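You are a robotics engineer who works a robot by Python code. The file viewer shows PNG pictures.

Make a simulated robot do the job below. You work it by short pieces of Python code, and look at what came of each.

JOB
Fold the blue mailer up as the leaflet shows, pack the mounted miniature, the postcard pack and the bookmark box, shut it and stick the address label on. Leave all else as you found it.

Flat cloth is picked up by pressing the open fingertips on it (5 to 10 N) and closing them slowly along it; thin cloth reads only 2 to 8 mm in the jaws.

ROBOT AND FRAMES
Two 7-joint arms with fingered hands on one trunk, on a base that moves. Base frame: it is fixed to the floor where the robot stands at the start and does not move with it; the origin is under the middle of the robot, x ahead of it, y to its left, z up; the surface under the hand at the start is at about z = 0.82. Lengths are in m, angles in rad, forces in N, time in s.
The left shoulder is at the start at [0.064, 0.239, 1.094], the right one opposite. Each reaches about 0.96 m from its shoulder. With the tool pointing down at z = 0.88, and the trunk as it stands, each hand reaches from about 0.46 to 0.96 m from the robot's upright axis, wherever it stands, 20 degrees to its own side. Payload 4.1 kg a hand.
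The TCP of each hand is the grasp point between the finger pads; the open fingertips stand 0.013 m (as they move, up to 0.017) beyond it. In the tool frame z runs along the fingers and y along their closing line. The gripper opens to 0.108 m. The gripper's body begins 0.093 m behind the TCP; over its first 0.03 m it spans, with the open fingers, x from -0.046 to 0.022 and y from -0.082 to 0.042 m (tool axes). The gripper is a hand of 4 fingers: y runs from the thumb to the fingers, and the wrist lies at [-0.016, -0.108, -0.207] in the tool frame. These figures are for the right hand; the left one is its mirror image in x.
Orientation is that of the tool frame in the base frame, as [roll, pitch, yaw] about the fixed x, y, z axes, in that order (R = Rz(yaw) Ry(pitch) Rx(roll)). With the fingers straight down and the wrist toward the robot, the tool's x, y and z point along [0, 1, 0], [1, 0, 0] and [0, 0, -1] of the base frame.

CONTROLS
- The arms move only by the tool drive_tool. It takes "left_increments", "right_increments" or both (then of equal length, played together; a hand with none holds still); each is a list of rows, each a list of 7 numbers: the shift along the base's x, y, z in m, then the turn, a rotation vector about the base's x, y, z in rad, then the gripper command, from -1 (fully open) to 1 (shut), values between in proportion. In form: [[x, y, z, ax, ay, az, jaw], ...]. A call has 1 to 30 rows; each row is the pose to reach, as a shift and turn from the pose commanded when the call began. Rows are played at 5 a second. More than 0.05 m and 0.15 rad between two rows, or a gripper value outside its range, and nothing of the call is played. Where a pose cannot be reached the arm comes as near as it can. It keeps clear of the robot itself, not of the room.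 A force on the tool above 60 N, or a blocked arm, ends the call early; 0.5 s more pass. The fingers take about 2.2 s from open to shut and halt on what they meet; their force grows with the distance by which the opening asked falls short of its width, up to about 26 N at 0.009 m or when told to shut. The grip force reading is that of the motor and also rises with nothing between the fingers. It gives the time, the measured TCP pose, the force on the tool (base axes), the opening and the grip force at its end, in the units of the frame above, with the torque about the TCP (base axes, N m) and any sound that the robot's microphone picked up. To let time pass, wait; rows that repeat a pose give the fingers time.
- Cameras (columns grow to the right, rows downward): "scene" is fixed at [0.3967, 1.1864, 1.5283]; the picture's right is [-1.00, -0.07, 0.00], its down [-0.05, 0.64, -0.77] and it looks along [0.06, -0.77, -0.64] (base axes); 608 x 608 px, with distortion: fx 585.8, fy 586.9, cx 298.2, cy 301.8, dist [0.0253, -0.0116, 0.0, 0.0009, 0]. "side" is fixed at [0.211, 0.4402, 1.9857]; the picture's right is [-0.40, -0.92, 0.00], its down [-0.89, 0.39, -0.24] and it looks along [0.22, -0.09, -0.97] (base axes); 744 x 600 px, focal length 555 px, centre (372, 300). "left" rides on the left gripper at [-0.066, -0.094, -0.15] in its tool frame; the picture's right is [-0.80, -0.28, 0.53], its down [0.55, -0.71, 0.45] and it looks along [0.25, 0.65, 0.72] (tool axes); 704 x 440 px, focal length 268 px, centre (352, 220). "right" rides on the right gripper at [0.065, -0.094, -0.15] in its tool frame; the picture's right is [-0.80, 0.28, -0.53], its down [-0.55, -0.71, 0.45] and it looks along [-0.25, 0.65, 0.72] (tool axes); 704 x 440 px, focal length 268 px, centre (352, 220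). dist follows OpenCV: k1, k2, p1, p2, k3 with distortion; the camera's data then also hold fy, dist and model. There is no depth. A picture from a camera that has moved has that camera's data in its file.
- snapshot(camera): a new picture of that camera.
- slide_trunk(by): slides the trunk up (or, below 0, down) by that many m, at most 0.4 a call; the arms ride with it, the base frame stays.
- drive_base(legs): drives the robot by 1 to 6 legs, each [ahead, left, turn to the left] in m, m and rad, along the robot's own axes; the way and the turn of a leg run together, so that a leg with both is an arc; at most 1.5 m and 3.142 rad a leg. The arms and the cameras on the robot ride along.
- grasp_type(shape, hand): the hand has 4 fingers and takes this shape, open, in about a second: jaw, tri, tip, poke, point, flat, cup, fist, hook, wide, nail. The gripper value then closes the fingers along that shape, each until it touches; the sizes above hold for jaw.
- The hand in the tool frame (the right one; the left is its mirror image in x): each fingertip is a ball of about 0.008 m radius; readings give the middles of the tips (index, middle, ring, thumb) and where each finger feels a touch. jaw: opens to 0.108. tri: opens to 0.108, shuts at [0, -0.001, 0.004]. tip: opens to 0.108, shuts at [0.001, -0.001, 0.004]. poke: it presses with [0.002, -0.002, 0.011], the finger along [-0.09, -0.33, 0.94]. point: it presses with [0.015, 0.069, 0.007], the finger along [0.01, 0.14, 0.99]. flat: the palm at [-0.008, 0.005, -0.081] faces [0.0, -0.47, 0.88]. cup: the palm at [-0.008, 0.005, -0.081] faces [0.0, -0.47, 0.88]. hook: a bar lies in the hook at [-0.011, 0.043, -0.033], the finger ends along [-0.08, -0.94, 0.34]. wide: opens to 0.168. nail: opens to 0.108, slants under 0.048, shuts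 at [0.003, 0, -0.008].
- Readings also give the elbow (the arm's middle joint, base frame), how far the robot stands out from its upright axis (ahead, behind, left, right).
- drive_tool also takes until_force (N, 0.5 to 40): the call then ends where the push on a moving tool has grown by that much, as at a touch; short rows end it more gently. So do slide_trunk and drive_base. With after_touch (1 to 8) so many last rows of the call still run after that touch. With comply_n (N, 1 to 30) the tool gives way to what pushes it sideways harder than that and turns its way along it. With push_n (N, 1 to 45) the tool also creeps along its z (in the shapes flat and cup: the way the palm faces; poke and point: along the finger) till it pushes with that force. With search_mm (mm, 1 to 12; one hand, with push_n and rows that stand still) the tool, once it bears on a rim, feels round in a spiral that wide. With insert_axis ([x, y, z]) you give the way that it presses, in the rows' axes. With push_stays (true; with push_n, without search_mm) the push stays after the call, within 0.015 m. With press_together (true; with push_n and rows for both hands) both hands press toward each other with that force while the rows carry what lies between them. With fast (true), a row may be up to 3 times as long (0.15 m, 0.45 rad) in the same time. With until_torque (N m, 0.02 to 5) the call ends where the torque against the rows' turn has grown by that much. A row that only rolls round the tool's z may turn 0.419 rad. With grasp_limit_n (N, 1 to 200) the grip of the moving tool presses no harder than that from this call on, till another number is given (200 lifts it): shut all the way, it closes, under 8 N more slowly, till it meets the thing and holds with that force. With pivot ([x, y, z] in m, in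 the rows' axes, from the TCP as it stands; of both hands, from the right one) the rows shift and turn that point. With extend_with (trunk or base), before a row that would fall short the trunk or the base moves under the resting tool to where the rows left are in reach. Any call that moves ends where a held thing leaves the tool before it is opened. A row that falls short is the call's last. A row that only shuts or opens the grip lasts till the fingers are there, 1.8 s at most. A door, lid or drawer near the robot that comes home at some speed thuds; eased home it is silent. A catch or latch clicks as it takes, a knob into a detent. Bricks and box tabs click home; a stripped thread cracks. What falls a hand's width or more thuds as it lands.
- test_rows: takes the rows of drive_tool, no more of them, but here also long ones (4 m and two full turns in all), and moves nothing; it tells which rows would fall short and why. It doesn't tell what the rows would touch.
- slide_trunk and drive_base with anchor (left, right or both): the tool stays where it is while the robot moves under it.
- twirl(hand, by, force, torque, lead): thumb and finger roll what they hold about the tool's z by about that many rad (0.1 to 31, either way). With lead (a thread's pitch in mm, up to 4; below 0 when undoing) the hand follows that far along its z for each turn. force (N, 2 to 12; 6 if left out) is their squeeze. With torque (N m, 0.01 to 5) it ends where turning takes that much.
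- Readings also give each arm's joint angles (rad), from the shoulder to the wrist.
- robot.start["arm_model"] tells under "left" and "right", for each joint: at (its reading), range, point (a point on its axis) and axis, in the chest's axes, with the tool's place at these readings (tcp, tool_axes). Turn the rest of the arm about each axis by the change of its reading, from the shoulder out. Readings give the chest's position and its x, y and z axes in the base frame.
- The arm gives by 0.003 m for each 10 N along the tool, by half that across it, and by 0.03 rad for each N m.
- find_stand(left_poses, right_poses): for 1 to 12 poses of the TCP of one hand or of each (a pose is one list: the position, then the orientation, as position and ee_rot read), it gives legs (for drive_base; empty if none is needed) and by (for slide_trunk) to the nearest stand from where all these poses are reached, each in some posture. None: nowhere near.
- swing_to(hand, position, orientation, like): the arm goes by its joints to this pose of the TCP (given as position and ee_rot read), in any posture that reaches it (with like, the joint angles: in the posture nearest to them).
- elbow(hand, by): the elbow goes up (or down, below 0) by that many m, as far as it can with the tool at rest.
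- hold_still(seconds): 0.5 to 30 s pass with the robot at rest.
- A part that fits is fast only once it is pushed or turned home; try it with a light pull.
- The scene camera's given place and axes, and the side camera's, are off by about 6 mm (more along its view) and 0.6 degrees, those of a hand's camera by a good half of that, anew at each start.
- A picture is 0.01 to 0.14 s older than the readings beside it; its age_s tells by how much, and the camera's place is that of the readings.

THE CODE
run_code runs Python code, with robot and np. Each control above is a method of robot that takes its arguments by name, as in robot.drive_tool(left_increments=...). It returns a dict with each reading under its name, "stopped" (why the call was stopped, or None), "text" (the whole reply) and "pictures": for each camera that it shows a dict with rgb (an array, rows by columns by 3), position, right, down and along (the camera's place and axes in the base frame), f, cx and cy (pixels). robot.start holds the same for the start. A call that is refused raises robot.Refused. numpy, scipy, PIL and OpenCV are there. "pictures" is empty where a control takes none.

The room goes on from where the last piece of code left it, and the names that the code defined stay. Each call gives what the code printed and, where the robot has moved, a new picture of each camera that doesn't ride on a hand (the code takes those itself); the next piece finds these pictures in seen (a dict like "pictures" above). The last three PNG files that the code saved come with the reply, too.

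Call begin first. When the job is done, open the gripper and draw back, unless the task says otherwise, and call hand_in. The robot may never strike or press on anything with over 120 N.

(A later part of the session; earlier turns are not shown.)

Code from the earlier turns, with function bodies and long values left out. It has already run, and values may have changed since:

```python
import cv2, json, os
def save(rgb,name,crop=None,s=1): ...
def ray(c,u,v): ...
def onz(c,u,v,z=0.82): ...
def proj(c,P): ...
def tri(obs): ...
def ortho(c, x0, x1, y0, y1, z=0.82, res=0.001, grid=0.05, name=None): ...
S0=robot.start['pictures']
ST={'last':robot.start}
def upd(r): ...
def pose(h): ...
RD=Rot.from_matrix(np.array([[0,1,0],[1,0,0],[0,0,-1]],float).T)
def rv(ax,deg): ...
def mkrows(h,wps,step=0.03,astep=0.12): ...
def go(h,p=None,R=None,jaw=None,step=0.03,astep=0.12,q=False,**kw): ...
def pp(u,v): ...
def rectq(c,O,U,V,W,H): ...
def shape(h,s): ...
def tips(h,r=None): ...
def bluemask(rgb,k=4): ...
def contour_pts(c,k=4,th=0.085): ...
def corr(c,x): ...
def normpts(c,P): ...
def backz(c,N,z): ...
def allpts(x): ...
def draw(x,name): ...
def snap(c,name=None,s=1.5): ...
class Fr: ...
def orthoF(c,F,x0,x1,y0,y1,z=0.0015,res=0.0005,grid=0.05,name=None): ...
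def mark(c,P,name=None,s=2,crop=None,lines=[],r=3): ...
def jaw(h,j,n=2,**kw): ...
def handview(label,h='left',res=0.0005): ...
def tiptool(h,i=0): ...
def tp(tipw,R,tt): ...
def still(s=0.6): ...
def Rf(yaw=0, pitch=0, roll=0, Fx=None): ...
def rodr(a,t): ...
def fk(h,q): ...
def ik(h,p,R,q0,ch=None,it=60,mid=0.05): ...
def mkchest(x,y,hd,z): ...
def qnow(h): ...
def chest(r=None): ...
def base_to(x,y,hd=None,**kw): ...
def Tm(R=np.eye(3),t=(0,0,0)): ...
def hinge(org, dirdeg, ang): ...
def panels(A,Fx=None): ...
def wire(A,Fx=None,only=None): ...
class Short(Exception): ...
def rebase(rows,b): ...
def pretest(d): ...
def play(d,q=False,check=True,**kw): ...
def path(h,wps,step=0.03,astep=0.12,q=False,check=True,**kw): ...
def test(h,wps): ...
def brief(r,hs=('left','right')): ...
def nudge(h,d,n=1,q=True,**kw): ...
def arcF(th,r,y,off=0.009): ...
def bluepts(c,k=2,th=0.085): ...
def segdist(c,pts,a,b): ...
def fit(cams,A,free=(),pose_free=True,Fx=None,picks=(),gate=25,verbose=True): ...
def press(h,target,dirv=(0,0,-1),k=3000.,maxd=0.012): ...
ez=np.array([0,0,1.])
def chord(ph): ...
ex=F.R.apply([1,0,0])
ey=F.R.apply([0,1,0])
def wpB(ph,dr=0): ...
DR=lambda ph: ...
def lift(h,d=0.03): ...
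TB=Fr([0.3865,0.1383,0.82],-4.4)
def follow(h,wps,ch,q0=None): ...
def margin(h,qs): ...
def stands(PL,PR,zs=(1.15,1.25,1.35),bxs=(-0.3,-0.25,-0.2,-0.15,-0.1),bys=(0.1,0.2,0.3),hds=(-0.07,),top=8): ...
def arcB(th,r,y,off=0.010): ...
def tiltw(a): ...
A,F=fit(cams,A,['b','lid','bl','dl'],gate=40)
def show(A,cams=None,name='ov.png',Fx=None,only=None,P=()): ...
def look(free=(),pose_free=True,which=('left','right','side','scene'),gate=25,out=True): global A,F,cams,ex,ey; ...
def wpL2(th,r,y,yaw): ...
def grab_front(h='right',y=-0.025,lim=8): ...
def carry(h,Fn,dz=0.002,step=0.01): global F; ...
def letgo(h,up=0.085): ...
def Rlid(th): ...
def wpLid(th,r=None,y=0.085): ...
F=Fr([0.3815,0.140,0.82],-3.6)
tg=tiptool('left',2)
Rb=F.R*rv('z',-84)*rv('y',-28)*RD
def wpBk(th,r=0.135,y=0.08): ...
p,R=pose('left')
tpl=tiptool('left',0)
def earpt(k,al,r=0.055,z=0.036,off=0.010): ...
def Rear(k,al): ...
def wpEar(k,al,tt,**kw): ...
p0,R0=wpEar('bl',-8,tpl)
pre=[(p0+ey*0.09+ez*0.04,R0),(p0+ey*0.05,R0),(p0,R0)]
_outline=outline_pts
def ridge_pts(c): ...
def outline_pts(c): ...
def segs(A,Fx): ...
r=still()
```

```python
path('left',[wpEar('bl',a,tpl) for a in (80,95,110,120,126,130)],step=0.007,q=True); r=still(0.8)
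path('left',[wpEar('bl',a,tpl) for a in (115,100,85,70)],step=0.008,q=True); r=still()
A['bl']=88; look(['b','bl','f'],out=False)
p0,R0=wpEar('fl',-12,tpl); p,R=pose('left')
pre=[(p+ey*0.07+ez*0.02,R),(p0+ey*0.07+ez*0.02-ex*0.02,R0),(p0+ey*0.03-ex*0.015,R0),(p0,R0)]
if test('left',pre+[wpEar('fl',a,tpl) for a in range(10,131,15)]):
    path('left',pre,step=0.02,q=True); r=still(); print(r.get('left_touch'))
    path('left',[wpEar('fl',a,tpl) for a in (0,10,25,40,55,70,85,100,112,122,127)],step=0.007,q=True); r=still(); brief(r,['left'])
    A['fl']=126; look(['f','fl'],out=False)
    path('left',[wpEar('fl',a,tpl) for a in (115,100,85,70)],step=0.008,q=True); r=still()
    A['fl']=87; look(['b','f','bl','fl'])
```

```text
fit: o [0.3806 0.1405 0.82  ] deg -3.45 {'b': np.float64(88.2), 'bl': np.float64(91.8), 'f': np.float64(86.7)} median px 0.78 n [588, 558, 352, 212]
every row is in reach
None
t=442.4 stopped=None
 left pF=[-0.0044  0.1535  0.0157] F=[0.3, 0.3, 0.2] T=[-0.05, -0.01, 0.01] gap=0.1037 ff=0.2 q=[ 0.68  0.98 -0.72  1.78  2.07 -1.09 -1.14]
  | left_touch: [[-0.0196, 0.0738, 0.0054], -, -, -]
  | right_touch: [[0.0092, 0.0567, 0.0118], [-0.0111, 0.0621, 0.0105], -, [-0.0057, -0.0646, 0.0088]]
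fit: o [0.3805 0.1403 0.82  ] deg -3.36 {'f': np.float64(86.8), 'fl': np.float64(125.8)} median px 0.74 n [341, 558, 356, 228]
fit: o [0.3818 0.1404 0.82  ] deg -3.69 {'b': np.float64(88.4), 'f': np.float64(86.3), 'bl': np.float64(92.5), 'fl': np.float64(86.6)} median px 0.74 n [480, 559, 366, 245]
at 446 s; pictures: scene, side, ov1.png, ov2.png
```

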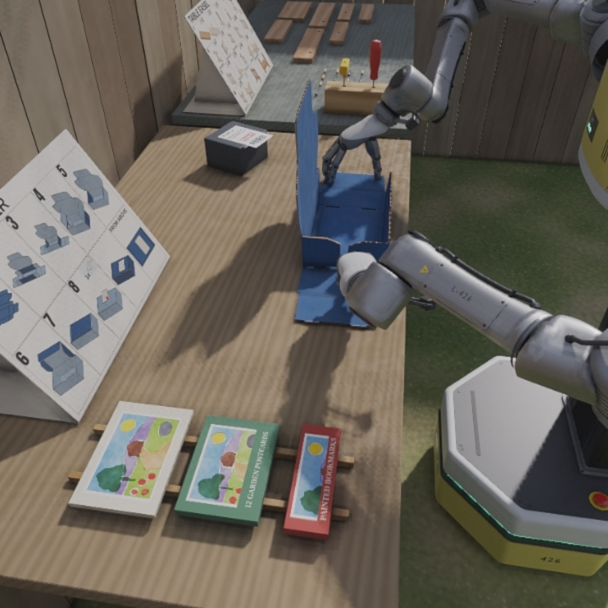

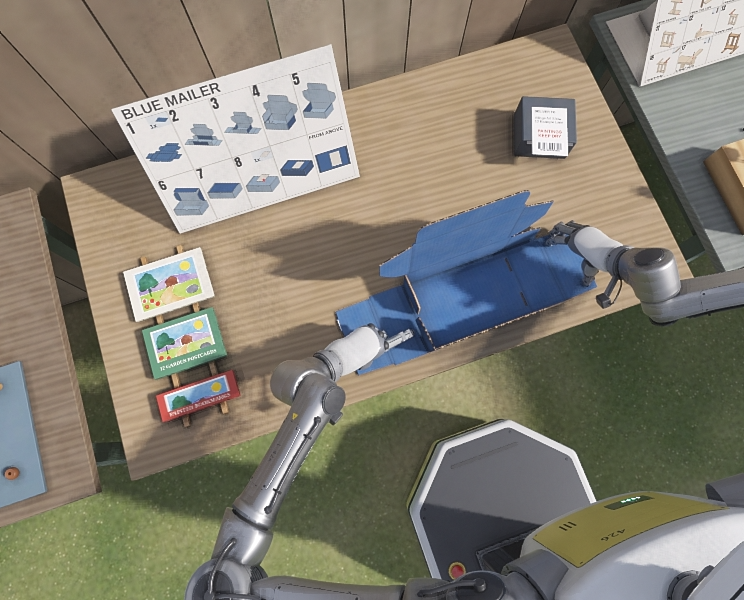

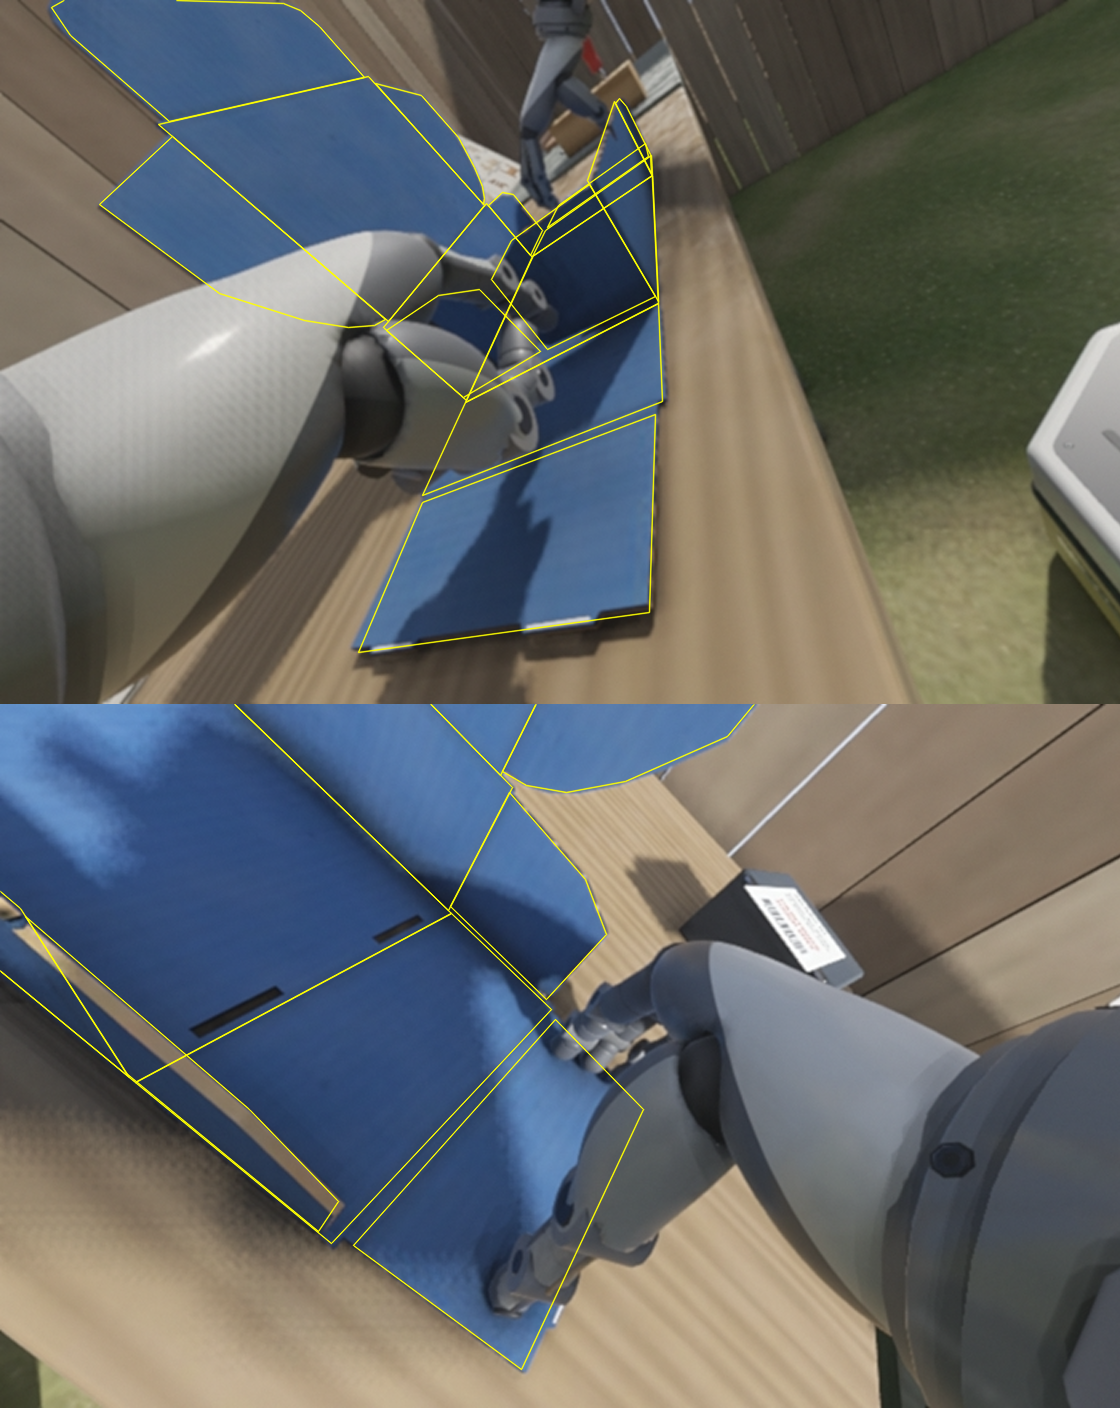

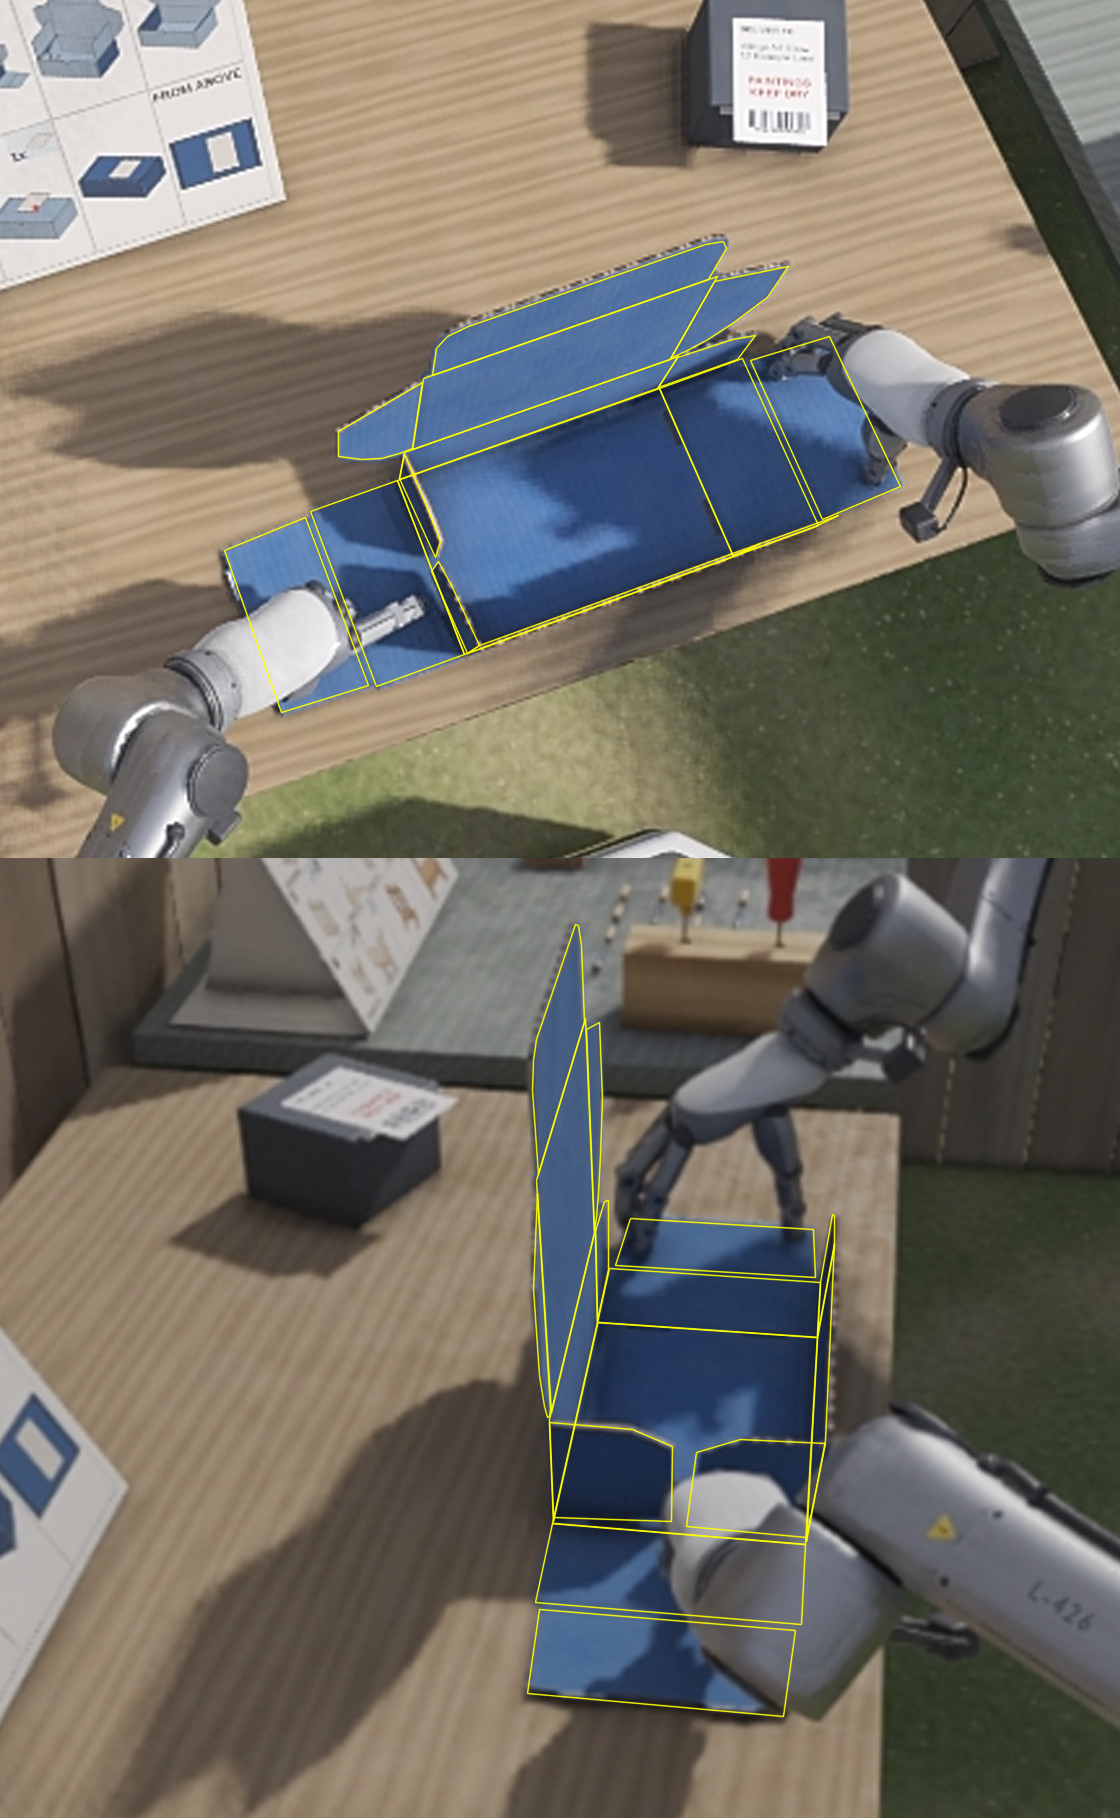

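```python
p,R=pose('left'); path('left',[(p+ey*0.05+ez*0.07,R),(F.w(0.0,0.245,0.11),Rf(-30,0))],q=True)
shape('left','jaw'); jaw('left',-0.85,2)
RLp=Rf(-13,0)
path('left',[(F.w(0.0,0.238,0.08),RLp),(F.w(0.0,0.238,0.019),RLp)],step=0.015,q=True); press('left',22,maxd=0.016); print(F.l(tips('left')))
lift('right',0.04); path('right',[(F.w(0.0,-0.26,0.11),Rf(50,10))],q=True)
shape('right','point'); still(1.0); tpr=tiptool('right',0); print(tpr)
r=still(); print(r['left_force']); press('left',22)
look(['b','f'],out=False)
p0,R0=wpEar('br',-14,tpr)
pre=[(p0-ey*0.09+ez*0.05,R0),(p0-ey*0.05,R0),(p0,R0)]
test('right',pre+[wpEar('br',a,tpr) for a in range(10,131,15)])
```

```text
left jaw tips [[-0.0095, 0.0616, 0.003], [0.0096, 0.0583, 0.0044], [0.0277, 0.05, 0.0018], [0.0066, -0.0565, 0.0027]] gap 0.1039
left press 19.7 N after 0.0147 ['left_touch: [[-0.0088, 0.0578, 0.0122], [0.0106, 0.0575, 0.0118], -, [0.0057, -0.0637, 0.0089]]']
[[ 0.0547  0.2139  0.0098]
 [ 0.0566  0.2333  0.0117]
 [ 0.0641  0.2497  0.0143]
 [-0.0552  0.2558  0.009 ]]
right point tips [[0.0161, 0.0727, -0.003], [-0.0102, -0.0082, -0.0587], [-0.0274, -0.0104, -0.0644], [0.0115, 0.0372, -0.029]] gap 0.0002
[0.015  0.0676 0.0005]
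[-1.0, 0.5, 4.0]
t=468.0 stopped=stopped in row 1 (left hand): the held thing left the tool; the commanded pose is now the 
 left pF=[0.0015 0.2372 0.0147] F=[-0.2, 0.3, 1.0] T=[0.0, -0.02, -0.03] gap=0.0998 ff=0.2 q=[ 0.53  1.12 -0.9   2.27  0.48 -1.17  1.07]
  | left_touch: [-, [0.0145, 0.0612, 0.0137], -, [0.0068, -0.0577, 0.0101]]
left press 16.6 N after 0.0120 ['left_touch: [-, [0.0087, 0.0589, 0.0133], -, [0.0064, -0.0601, 0.009]]']
fit: o [0.3823 0.1408 0.82  ] deg -3.65 {'b': np.float64(88.5), 'f': np.float64(86.4)} median px 0.67 n [693, 663, 366, 253]
every row is in reach
at 473 s; pictures: scene, side
```

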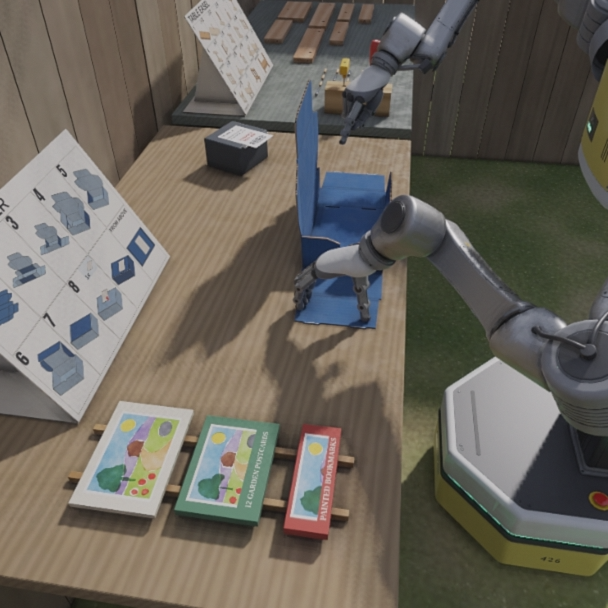

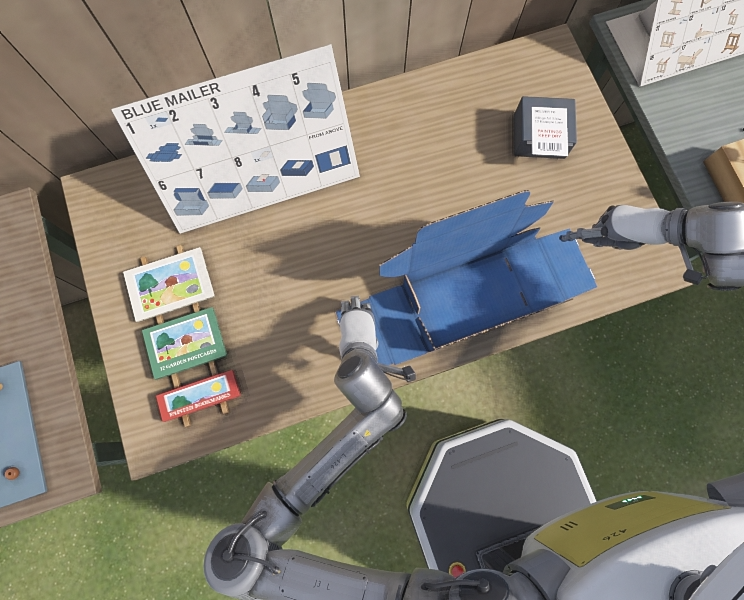

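```python
press('left',22)
cC=snap('scene'); cS=snap('side')
save(S0['scene']['rgb'],'s.png',(170,0,430,190),4)
print(onz(cC,358,115,0.83), F.l(onz(cC,358,115,0.83)))
o=onz(cC,376,112,0.83); oo,d=ray(cC,376,41); t=(o[1]-oo[1])/d[1]; print('red top',oo+d*t,F.l(oo+d*t))
save(cS['rgb'],'s2.png',(490,0,744,280),3)
print(ST['last']['right_elbow'])
es,qs,Ps=follow('right',pre+[wpEar('br',a,tpr) for a in range(10,131,30)],chest())
print(Ps[:,3],Ps[:,5])
```

```text
left press 22.0 N after 0.0019 ['left_touch: [-, [0.0088, 0.0594, 0.0136], -, [0.0042, -0.0663, 0.009]]']
[ 0.3569 -0.4653  0.83  ] [ 0.0132 -0.6065  0.01  ]
red top [ 0.3208 -0.4893  1.0244] [-0.0213 -0.6328  0.2044]
[0.0379, -0.4155, 1.2789]
[[ 0.1887 -0.3167  1.1476]
 [ 0.1918 -0.3019  1.1039]
 [ 0.1974 -0.2963  1.1094]
 [ 0.1732 -0.3296  1.1218]
 [ 0.1334 -0.3696  1.1342]
 [ 0.1053 -0.391   1.1372]
 [ 0.0931 -0.398   1.131 ]
 [ 0.0979 -0.393   1.1197]] [[ 0.504  -0.3628  1.0329]
 [ 0.5066 -0.3229  0.9829]
 [ 0.5097 -0.2729  0.9829]
 [ 0.4766 -0.2778  0.9835]
 [ 0.4188 -0.2702  0.9843]
 [ 0.3692 -0.2462  0.9848]
 [ 0.3335 -0.2116  0.985 ]
 [ 0.3185 -0.1762  0.9848]]
at 475 s; pictures: scene, side, s.png, s2.png
```

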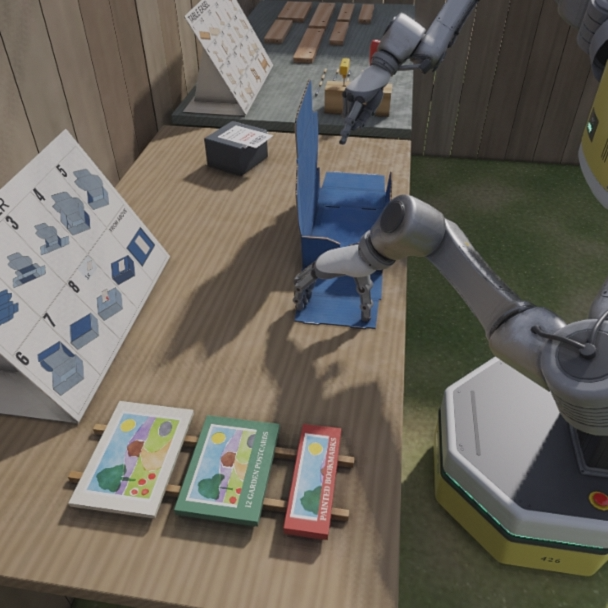

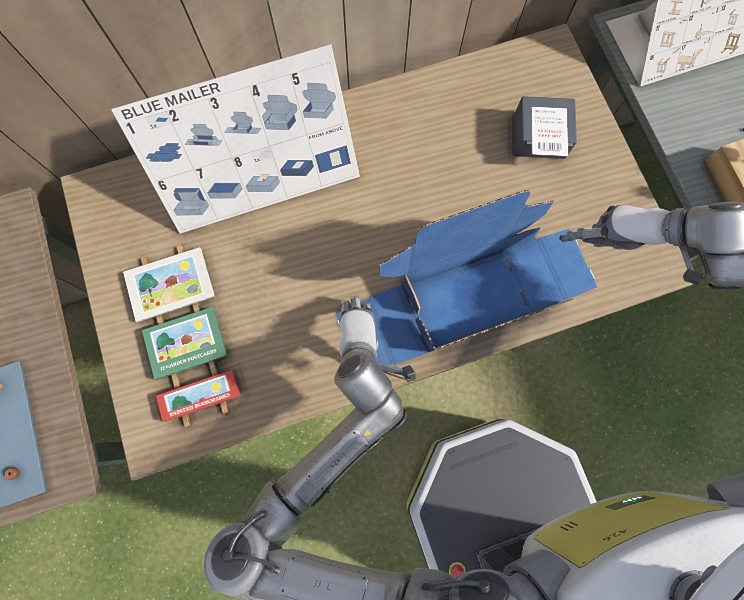

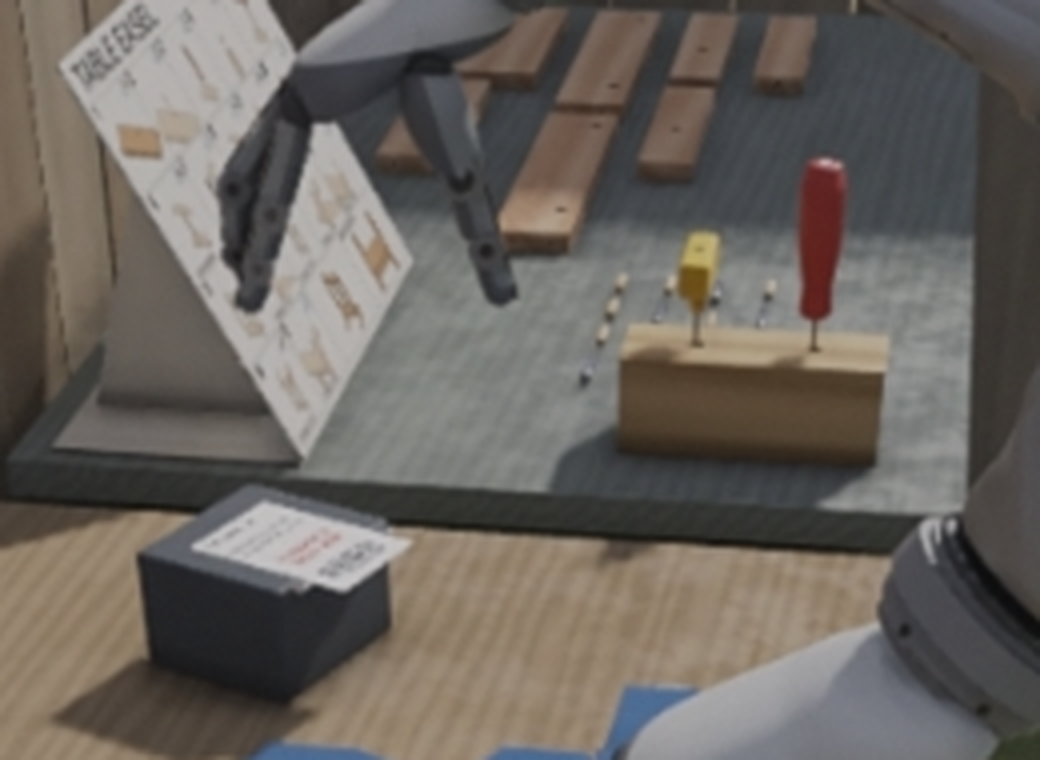

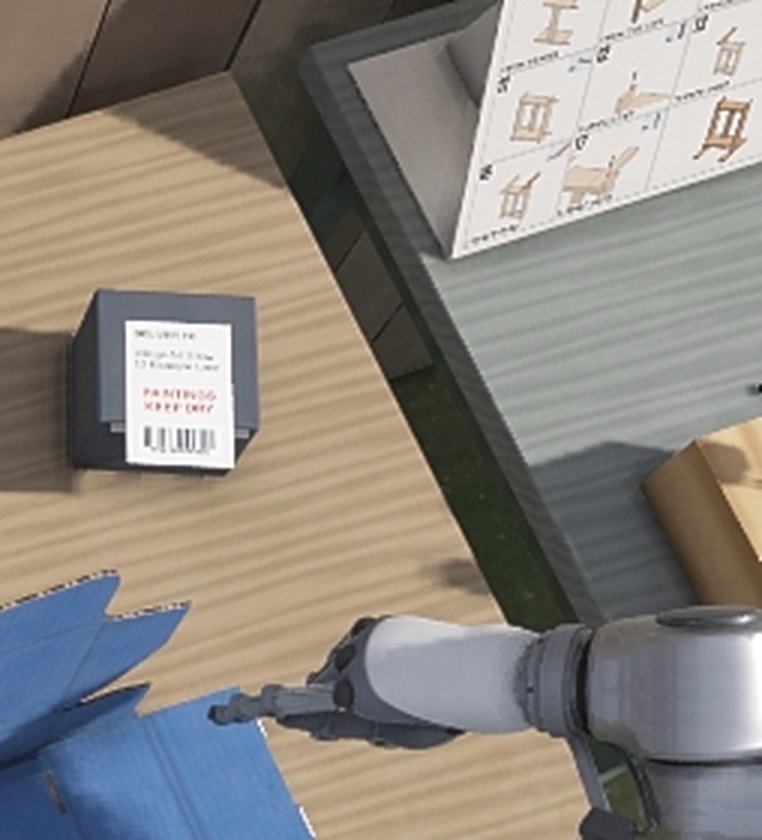

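```python
pre=[(p0-ey*0.055+ez*0.07,R0),(p0-ey*0.045,R0),(p0,R0)]
path('right',pre,step=0.02,q=True); r=still(); print(r.get('right_touch'),r['right_elbow'])
path('right',[wpEar('br',a,tpr) for a in (0,10,25,40,55,70,85,100,112,122,127)],step=0.007,q=True); r=still(); brief(r)
A['br']=126; look(['b','br'],out=False)
path('right',[wpEar('br',a,tpr) for a in (115,100,85,70)],step=0.008,q=True); r=still()
A['br']=87; look(['b','br'],out=False)
p0,R0=wpEar('fr',-14,tpr); p,R=pose('right')
pre=[(p-ey*0.07+ez*0.02,R),(p0-ey*0.07+ez*0.02-ex*0.02,R0),(p0-ey*0.03-ex*0.015,R0),(p0,R0)]
if test('right',pre+[wpEar('fr',a,tpr) for a in range(10,131,15)]):
    path('right',pre,step=0.02,q=True); r=still(); print(r.get('right_touch'),r['right_elbow'])
    path('right',[wpEar('fr',a,tpr) for a in (0,10,25,40,55,70,85,100,112,122,128)],step=0.007,q=True); r=still(); brief(r,['right'])
    A['fr']=126; look(['f','fr'],out=False)
    path('right',[wpEar('fr',a,tpr) for a in (115,100,85,70)],step=0.008,q=True); r=still()
    A['fr']=87; look(['b','f','bl','fl','br','fr'])
```

```text
None [0.2119, -0.2879, 1.1453]
t=486.1 stopped=None
 left pF=[0.0031 0.236  0.013 ] F=[0.4, 0.3, 21.4] T=[0.19, 0.17, -0.05] gap=0.1007 ff=0.1 q=[ 0.53  1.11 -0.92  2.26  0.48 -1.16  1.07]
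 right pF=[ 0.0145 -0.1562  0.0133] F=[-1.5, -0.6, 0.3] T=[0.05, 0.0, 0.04] gap=0.1038 ff=0.2 q=[ 1.04  1.19 -1.65  1.95  0.32  0.06  0.85]
  | left_touch: [-, [0.0094, 0.0595, 0.0125], -, [0.0038, -0.0647, 0.0088]]
  | right_touch: [[0.0111, 0.0734, 0.0062], -, -, -]
fit: o [0.381  0.1409 0.82  ] deg -3.70 {'b': np.float64(89.7), 'br': np.float64(126.6)} median px 0.90 n [684, 725, 351, 191]
fit: o [0.3816 0.1402 0.82  ] deg -3.77 {'b': np.float64(89.6), 'br': np.float64(87.4)} median px 0.73 n [693, 476, 350, 217]
every row is in reach
None [-0.1491, -0.424, 1.0114]
t=500.6 stopped=None
 right pF=[-0.0069 -0.1504  0.0179] F=[0.8, -0.3, 0.2] T=[0.03, 0.01, -0.03] gap=0.1039 ff=0.0 q=[ 1.5   1.   -2.25  1.66  0.33  0.75  0.71]
  | left_touch: [-, [0.0089, 0.0603, 0.0135], -, [0.0035, -0.0644, 0.0097]]
  | right_touch: [[0.0201, 0.0731, 0.0064], -, -, -]
fit: o [0.3829 0.141  0.82  ] deg -3.67 {'f': np.float64(87.3), 'fr': np.float64(130.1)} median px 0.67 n [668, 435, 354, 235]
fit: o [0.3829 0.1393 0.82  ] deg -3.64 {'b': np.float64(89.7), 'f': np.float64(83.7), 'bl': np.float64(89.9), 'fl': np.float64(83.3), 'br': np.float64(88.0), 'fr': np.float64(88.9)} median px 0.65 n [685, 514, 373, 190]
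at 504 s; pictures: scene, side, ov1.png, ov2.png
```

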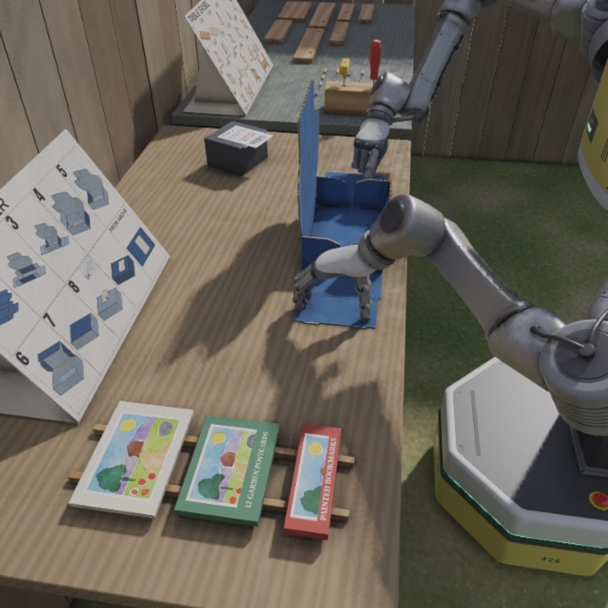

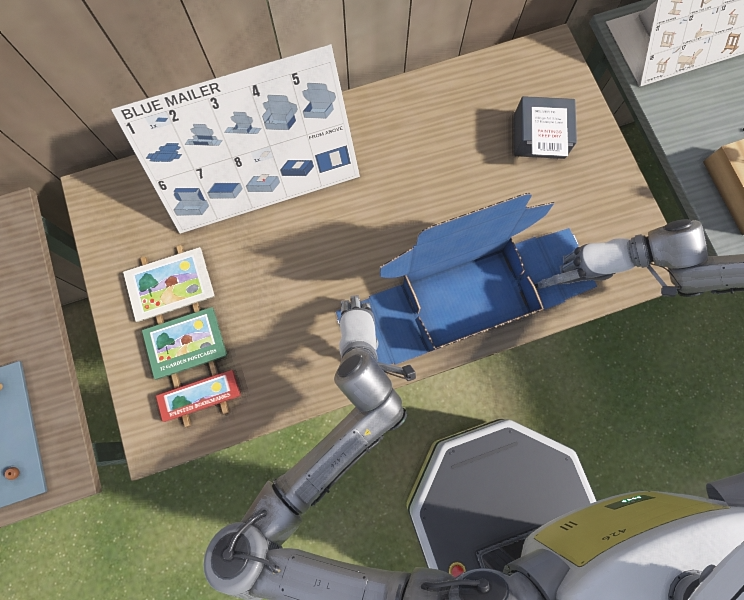

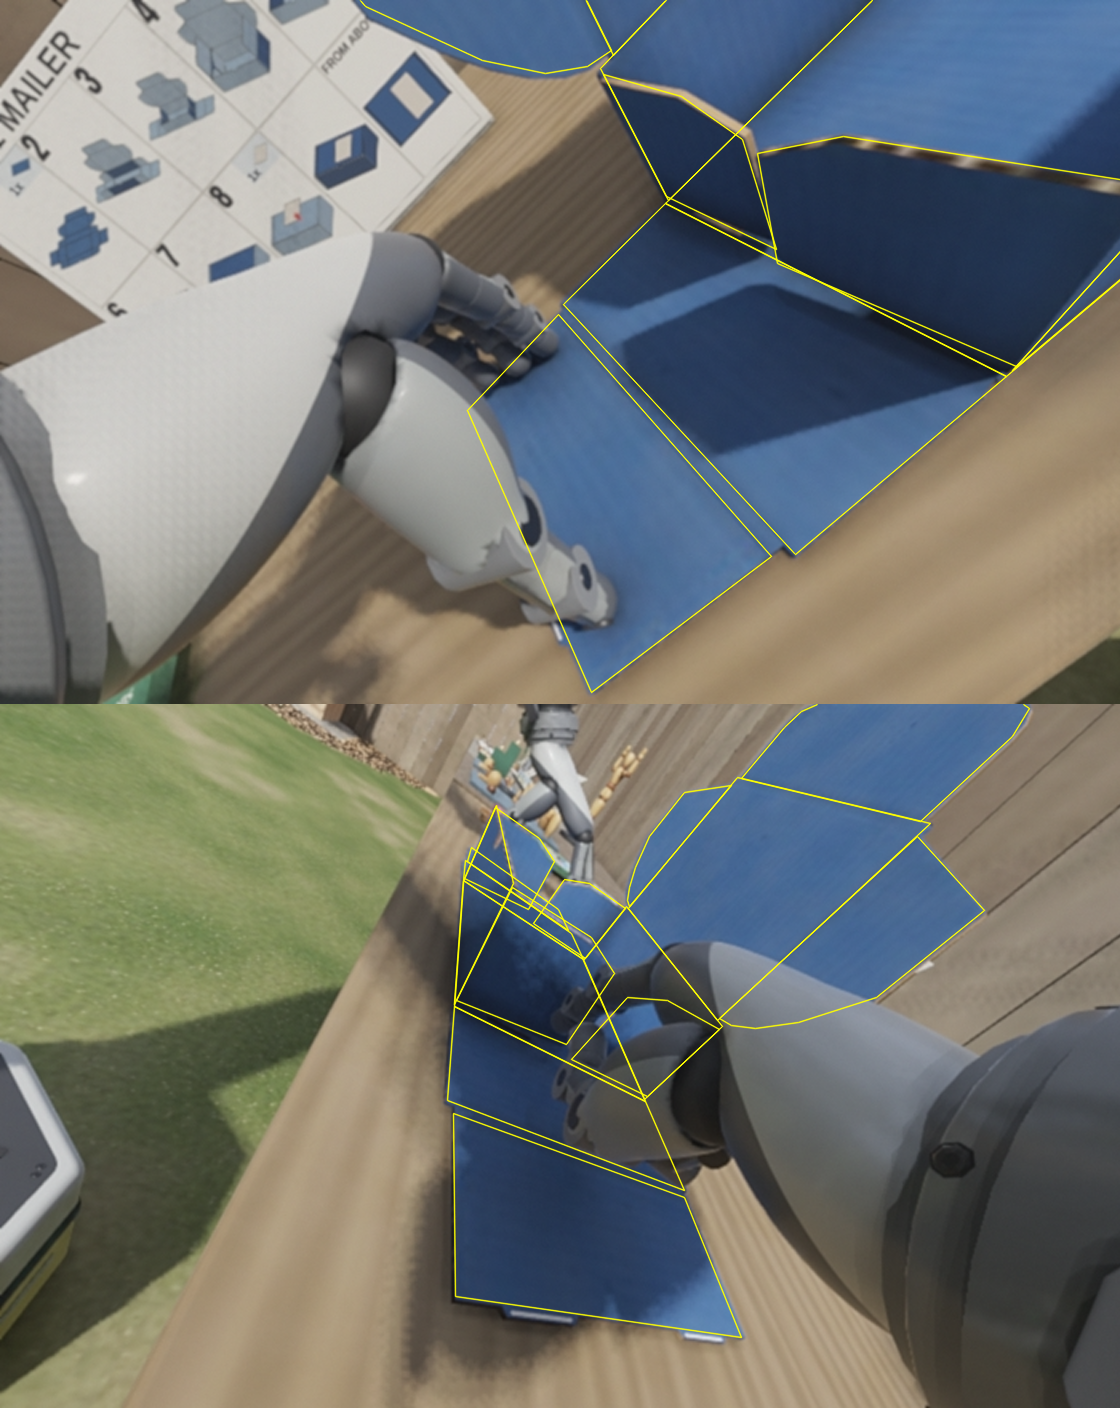

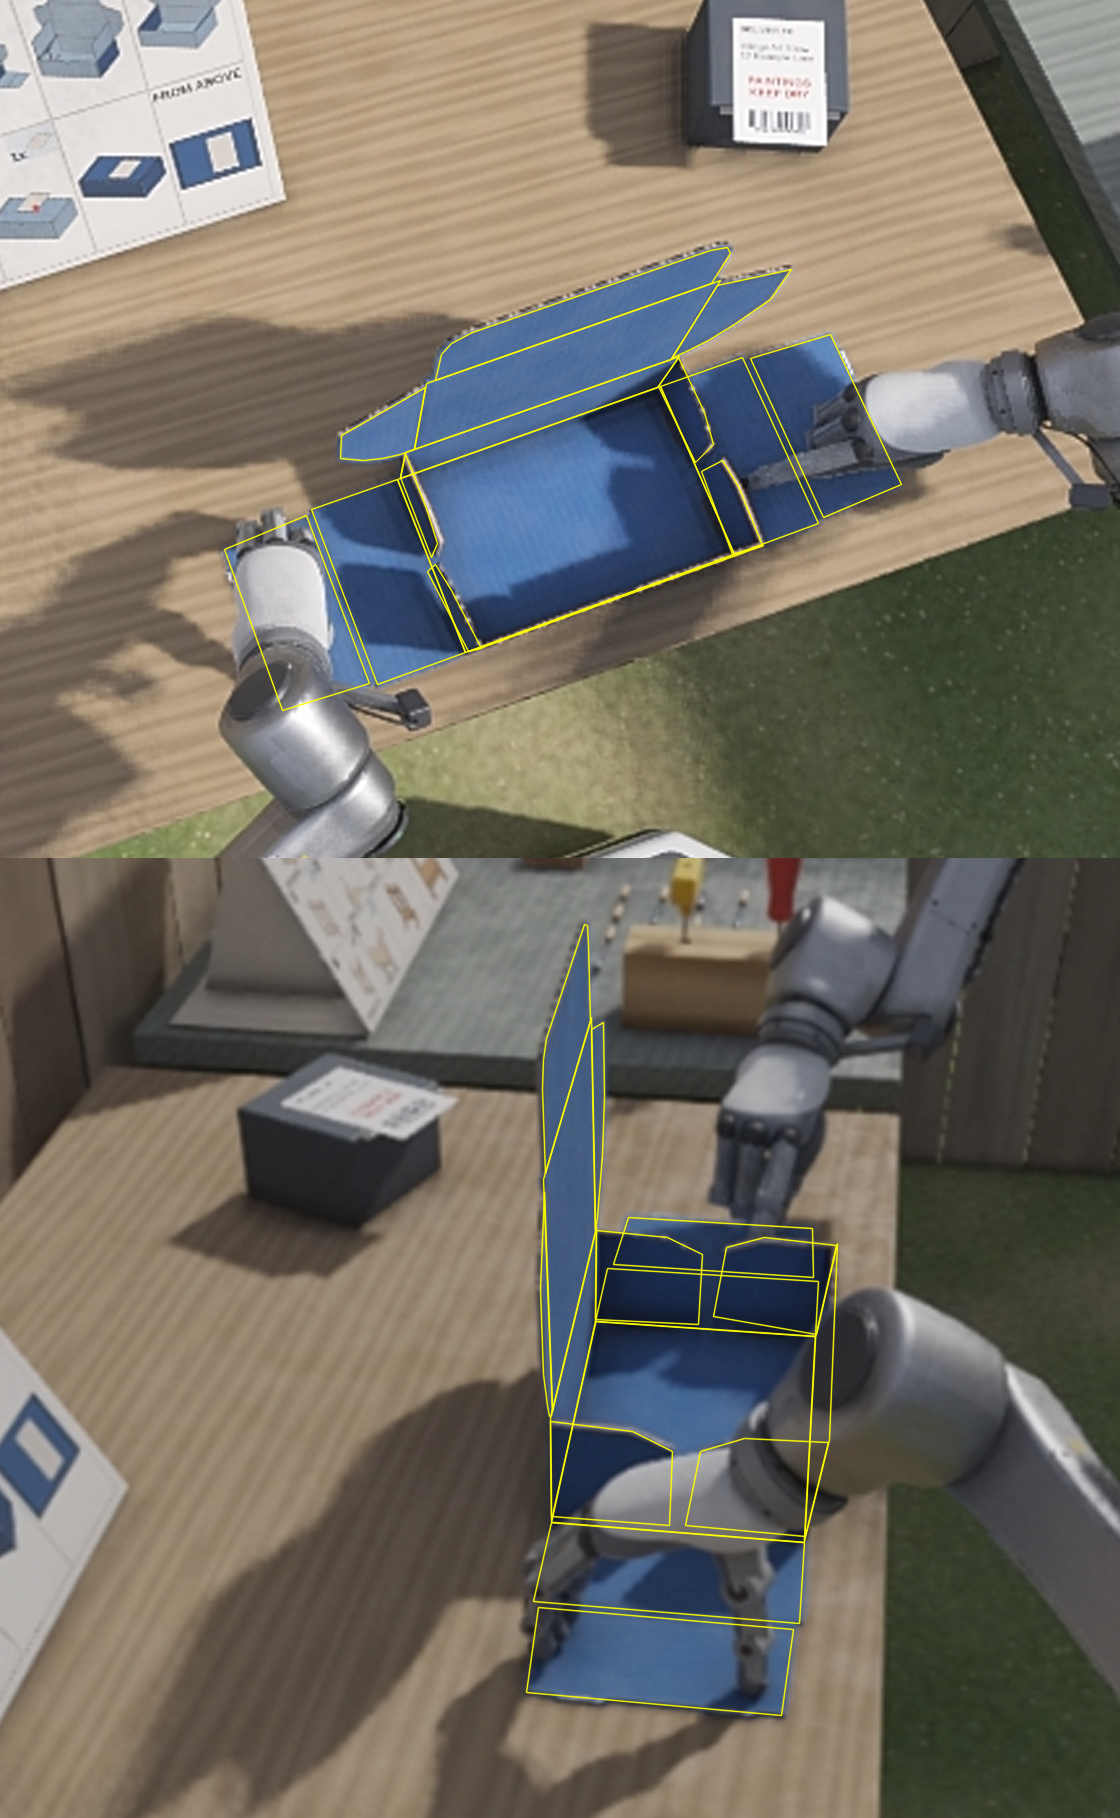

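```python
p,R=pose('right'); path('right',[(p-ey*0.04+ez*0.08,R),(F.w(-0.03,-0.2,0.17),Rf(45,10))],q=True)
lift('left',0.04); go('left',F.w(0.0,0.25,0.16),Rf(-30,0),q=True)
Fo=Fr(TB.w(-0.1325+0.040,0.02,0),-4.4); print(Fo.o)
def sidept(s,r,x,sg,off=0.010,Fx=None):
    t=np.radians(s); return (Fx or F).w(x,sg*(0.119+r*np.cos(t)+off*np.sin(t)),0.001+r*np.sin(t)-off*np.cos(t))
def PP(sg,tt):
    R1=Rf(-sg*15,42,Fx=Fo)
    out=[(tp(sidept(s,0.13,-0.055,sg,Fx=Fo),R1,tt),R1) for s in (-5,45,90)]
    out+=[(Fo.w(-0.01,sg*0.25,0.075),Rf(-sg*90,38,Fx=Fo)),(Fo.w(-0.01,sg*0.10,0.07),Rf(-sg*90,35,Fx=Fo)),(Fo.w(-0.01,sg*0.115,0.04),Rf(-sg*90,-5,Fx=Fo)),(Fo.w(-0.005,sg*0.035,0.015),Rf(-sg*88,0,Fx=Fo))]
    return out
QL0=np.array([0.53,1.11,-0.92,2.0,0.8,-1.16,0.8]); QR0=np.array([0.8,0.8,-0.9,2.1,0.8,-1.4,0.8])
def follow(h,wps,ch,q0=None):
    q=(QL0 if h=='left' else QR0) if q0 is None else q0; es=[];qs=[];Ps=[]
    for p,R in wps:
        q,e,P=ik(h,p,R,q,ch); es.append(e);qs.append(q);Ps.append(P)
    return np.array(es),np.array(qs),np.array(Ps)
stands(PP(1,tpl),[(Fo.w(-0.0775,-0.025,0.045),Rf(0,0,Fx=Fo))]+PP(-1,tpr),bxs=(-0.38,-0.33,-0.28,-0.23),bys=(0.21,),zs=(1.1,1.17,1.25,1.33),top=12)
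brief(ST['last'])
```

```text
[0.2958 0.1653 0.82  ]
err 0.000 margin 0.44 z 1.25 x -0.38 y 0.21 hd -0.07 elbow z 0.89
err 0.000 margin 0.34 z 1.25 x -0.33 y 0.21 hd -0.07 elbow z 0.90
err 0.000 margin 0.28 z 1.17 x -0.38 y 0.21 hd -0.07 elbow z 0.84
err 0.000 margin 0.25 z 1.25 x -0.28 y 0.21 hd -0.07 elbow z 0.90
err 0.000 margin 0.17 z 1.17 x -0.33 y 0.21 hd -0.07 elbow z 0.85
err 0.000 margin 0.14 z 1.10 x -0.38 y 0.21 hd -0.07 elbow z 0.81
err 0.000 margin 0.07 z 1.17 x -0.28 y 0.21 hd -0.07 elbow z 0.86
err 0.008 margin 0.03 z 1.33 x -0.38 y 0.21 hd -0.07 elbow z 0.95
err 0.011 margin 0.03 z 1.17 x -0.23 y 0.21 hd -0.07 elbow z 0.87
err 0.133 margin 0.03 z 1.33 x -0.23 y 0.21 hd -0.07 elbow z 0.97
err 0.134 margin 0.03 z 1.25 x -0.23 y 0.21 hd -0.07 elbow z 0.91
err 0.164 margin 0.03 z 1.33 x -0.33 y 0.21 hd -0.07 elbow z 0.96
t=508.6 stopped=None
 left pF=[-0.0004  0.2501  0.1609] F=[-0.7, 0.4, 0.5] T=[0.0, -0.02, -0.02] gap=0.0988 ff=0.1 q=[ 0.79  1.39 -0.76  2.36  1.12 -1.08  0.71]
 right pF=[-0.0304 -0.199   0.1693] F=[-0.1, 0.5, -0.7] T=[-0.01, -0.03, 0.04] gap=0.0001 ff=0.0 q=[ 1.81  1.48 -2.15  2.4   0.54 -0.34  1.18]
at 509 s; pictures: scene, side
```

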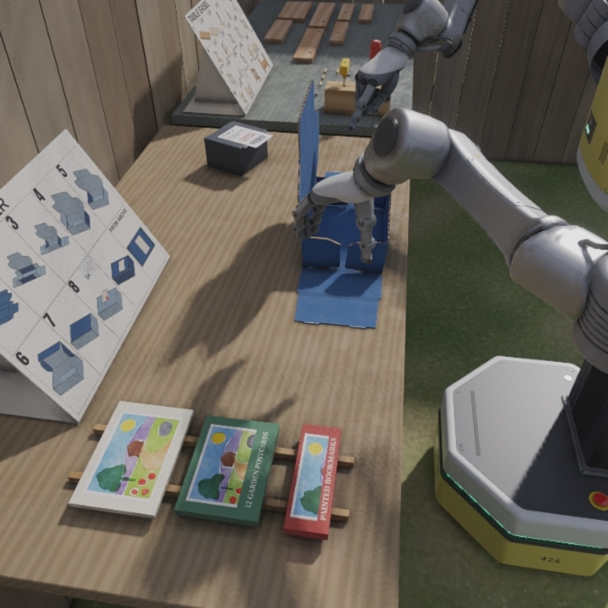

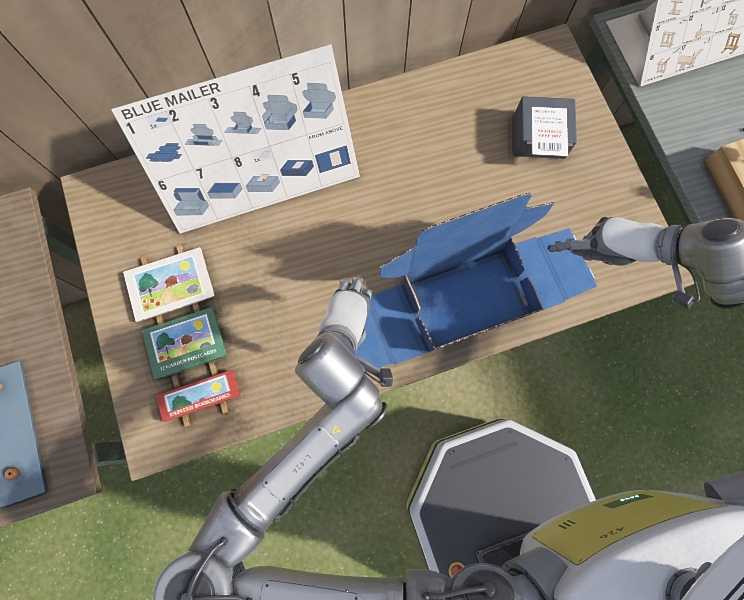

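```python
r=upd(robot.slide_trunk(by=0.08)); base_to(-0.33,0.21)
def swing(h,p,R,like=None):
    kw={} if like is None else {'like':[float(v) for v in like]}
    r=upd(robot.swing_to(hand=h,position=[float(v) for v in p],orientation=[float(v) for v in R.as_euler('xyz')],**kw)); brief(r,[h]); return r
print(F.l(pose('right')[0]),F.l(pose('left')[0]))
go('right',F.w(-0.14,-0.12,0.17),Rf(15,0)); print(ST['last']['right_elbow'])
shape('right','jaw')
go('left',F.w(-0.12,0.33,0.17),Rf(-20,10),q=True); shape('left','point')
look(['b','f'],out=False)
```

```text
base [-0.3324, 0.2116, -0.079] None
[-0.185  -0.1705  0.2499] [-0.1537  0.2779  0.24  ]
t=514.3 stopped=None
 right pF=[-0.1397 -0.1213  0.171 ] F=[-0.8, -0.5, 0.4] T=[-0.01, -0.04, -0.02] gap=0.0001 ff=0.1 q=[ 1.61  1.1  -1.96  2.3   0.56 -0.92  1.72]
[0.0148, -0.2931, 1.3514]
right jaw tips [[0.0091, 0.0618, 0.004], [-0.0099, 0.0579, 0.0049], [-0.0279, 0.05, 0.0015], [-0.0063, -0.0575, 0.0033]] gap 0.1032
left point tips [[-0.0147, 0.0694, -0.001], [0.0108, -0.0094, -0.0542], [0.0265, -0.0116, -0.0609], [-0.011, 0.0368, -0.0285]] gap 0.0
fit: o [0.3832 0.1398 0.82  ] deg -3.37 {'b': np.float64(89.7), 'f': np.float64(85.1)} median px 0.50 n [481, 500, 411, 231]
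at 519 s; pictures: scene, side
```

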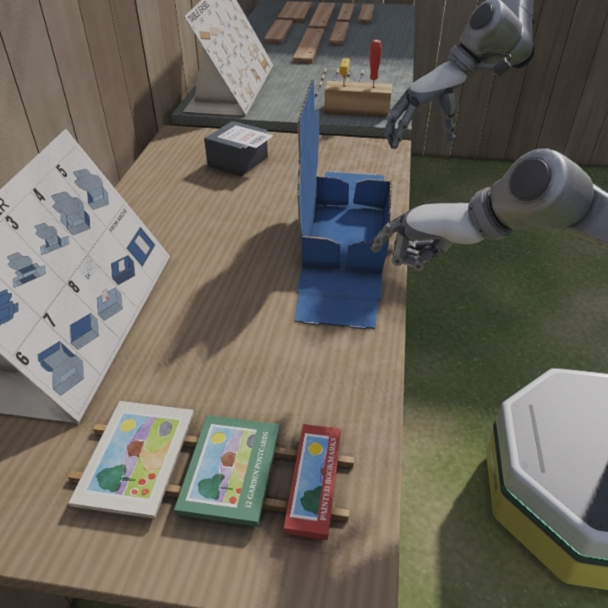

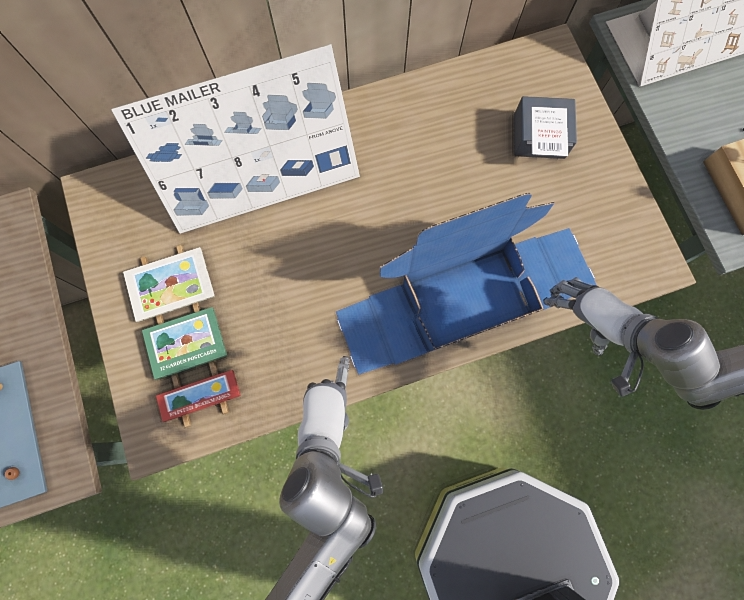

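```python
r=upd(robot.elbow(hand='right',by=-0.2)); brief(r,['right']); print(r['right_elbow'])
grab_front(); carry('right',Fo,dz=0.001); letgo('right')
look(['b','f','bl','fl','br','fr']); print('box in table frame',TB.l(F.o))
```

```text
t=520.4 stopped=None
 right pF=[-0.1406 -0.1212  0.1705] F=[0.8, 0.7, -0.4] T=[-0.03, -0.01, -0.02] gap=0.1041 ff=0.1 q=[ 0.92  0.97 -1.08  2.3   0.65 -1.38  1.21]
[-0.0202, -0.3144, 1.1548]
t=529.0 stopped=None
 right pF=[-0.0811 -0.0258  0.051 ] F=[-0.5, 0.8, -0.3] T=[-0.02, -0.05, 0.06] gap=0.0000 ff=8.1 q=[ 0.9   0.56 -1.24  1.85  0.38 -1.43  1.44]
  | right_touch: [[0.008, 0.0002, 0.0041], [-0.0088, -0.0003, 0.0057], [-0.0273, -0.0018, 0.0007], [0.0004, -0.0034, 0.0033]]
fit: o [0.2995 0.1522 0.82  ] deg -13.84 {'b': np.float64(89.7), 'f': np.float64(84.1), 'bl': np.float64(92.9), 'fl': np.float64(70.5), 'br': np.float64(-122.8), 'fr': np.float64(72.2)} median px 0.51 n [398, 515, 412, 229]
box in table frame [-0.0879  0.0072  0.    ]
at 537 s; pictures: scene, side, ov1.png, ov2.png
```

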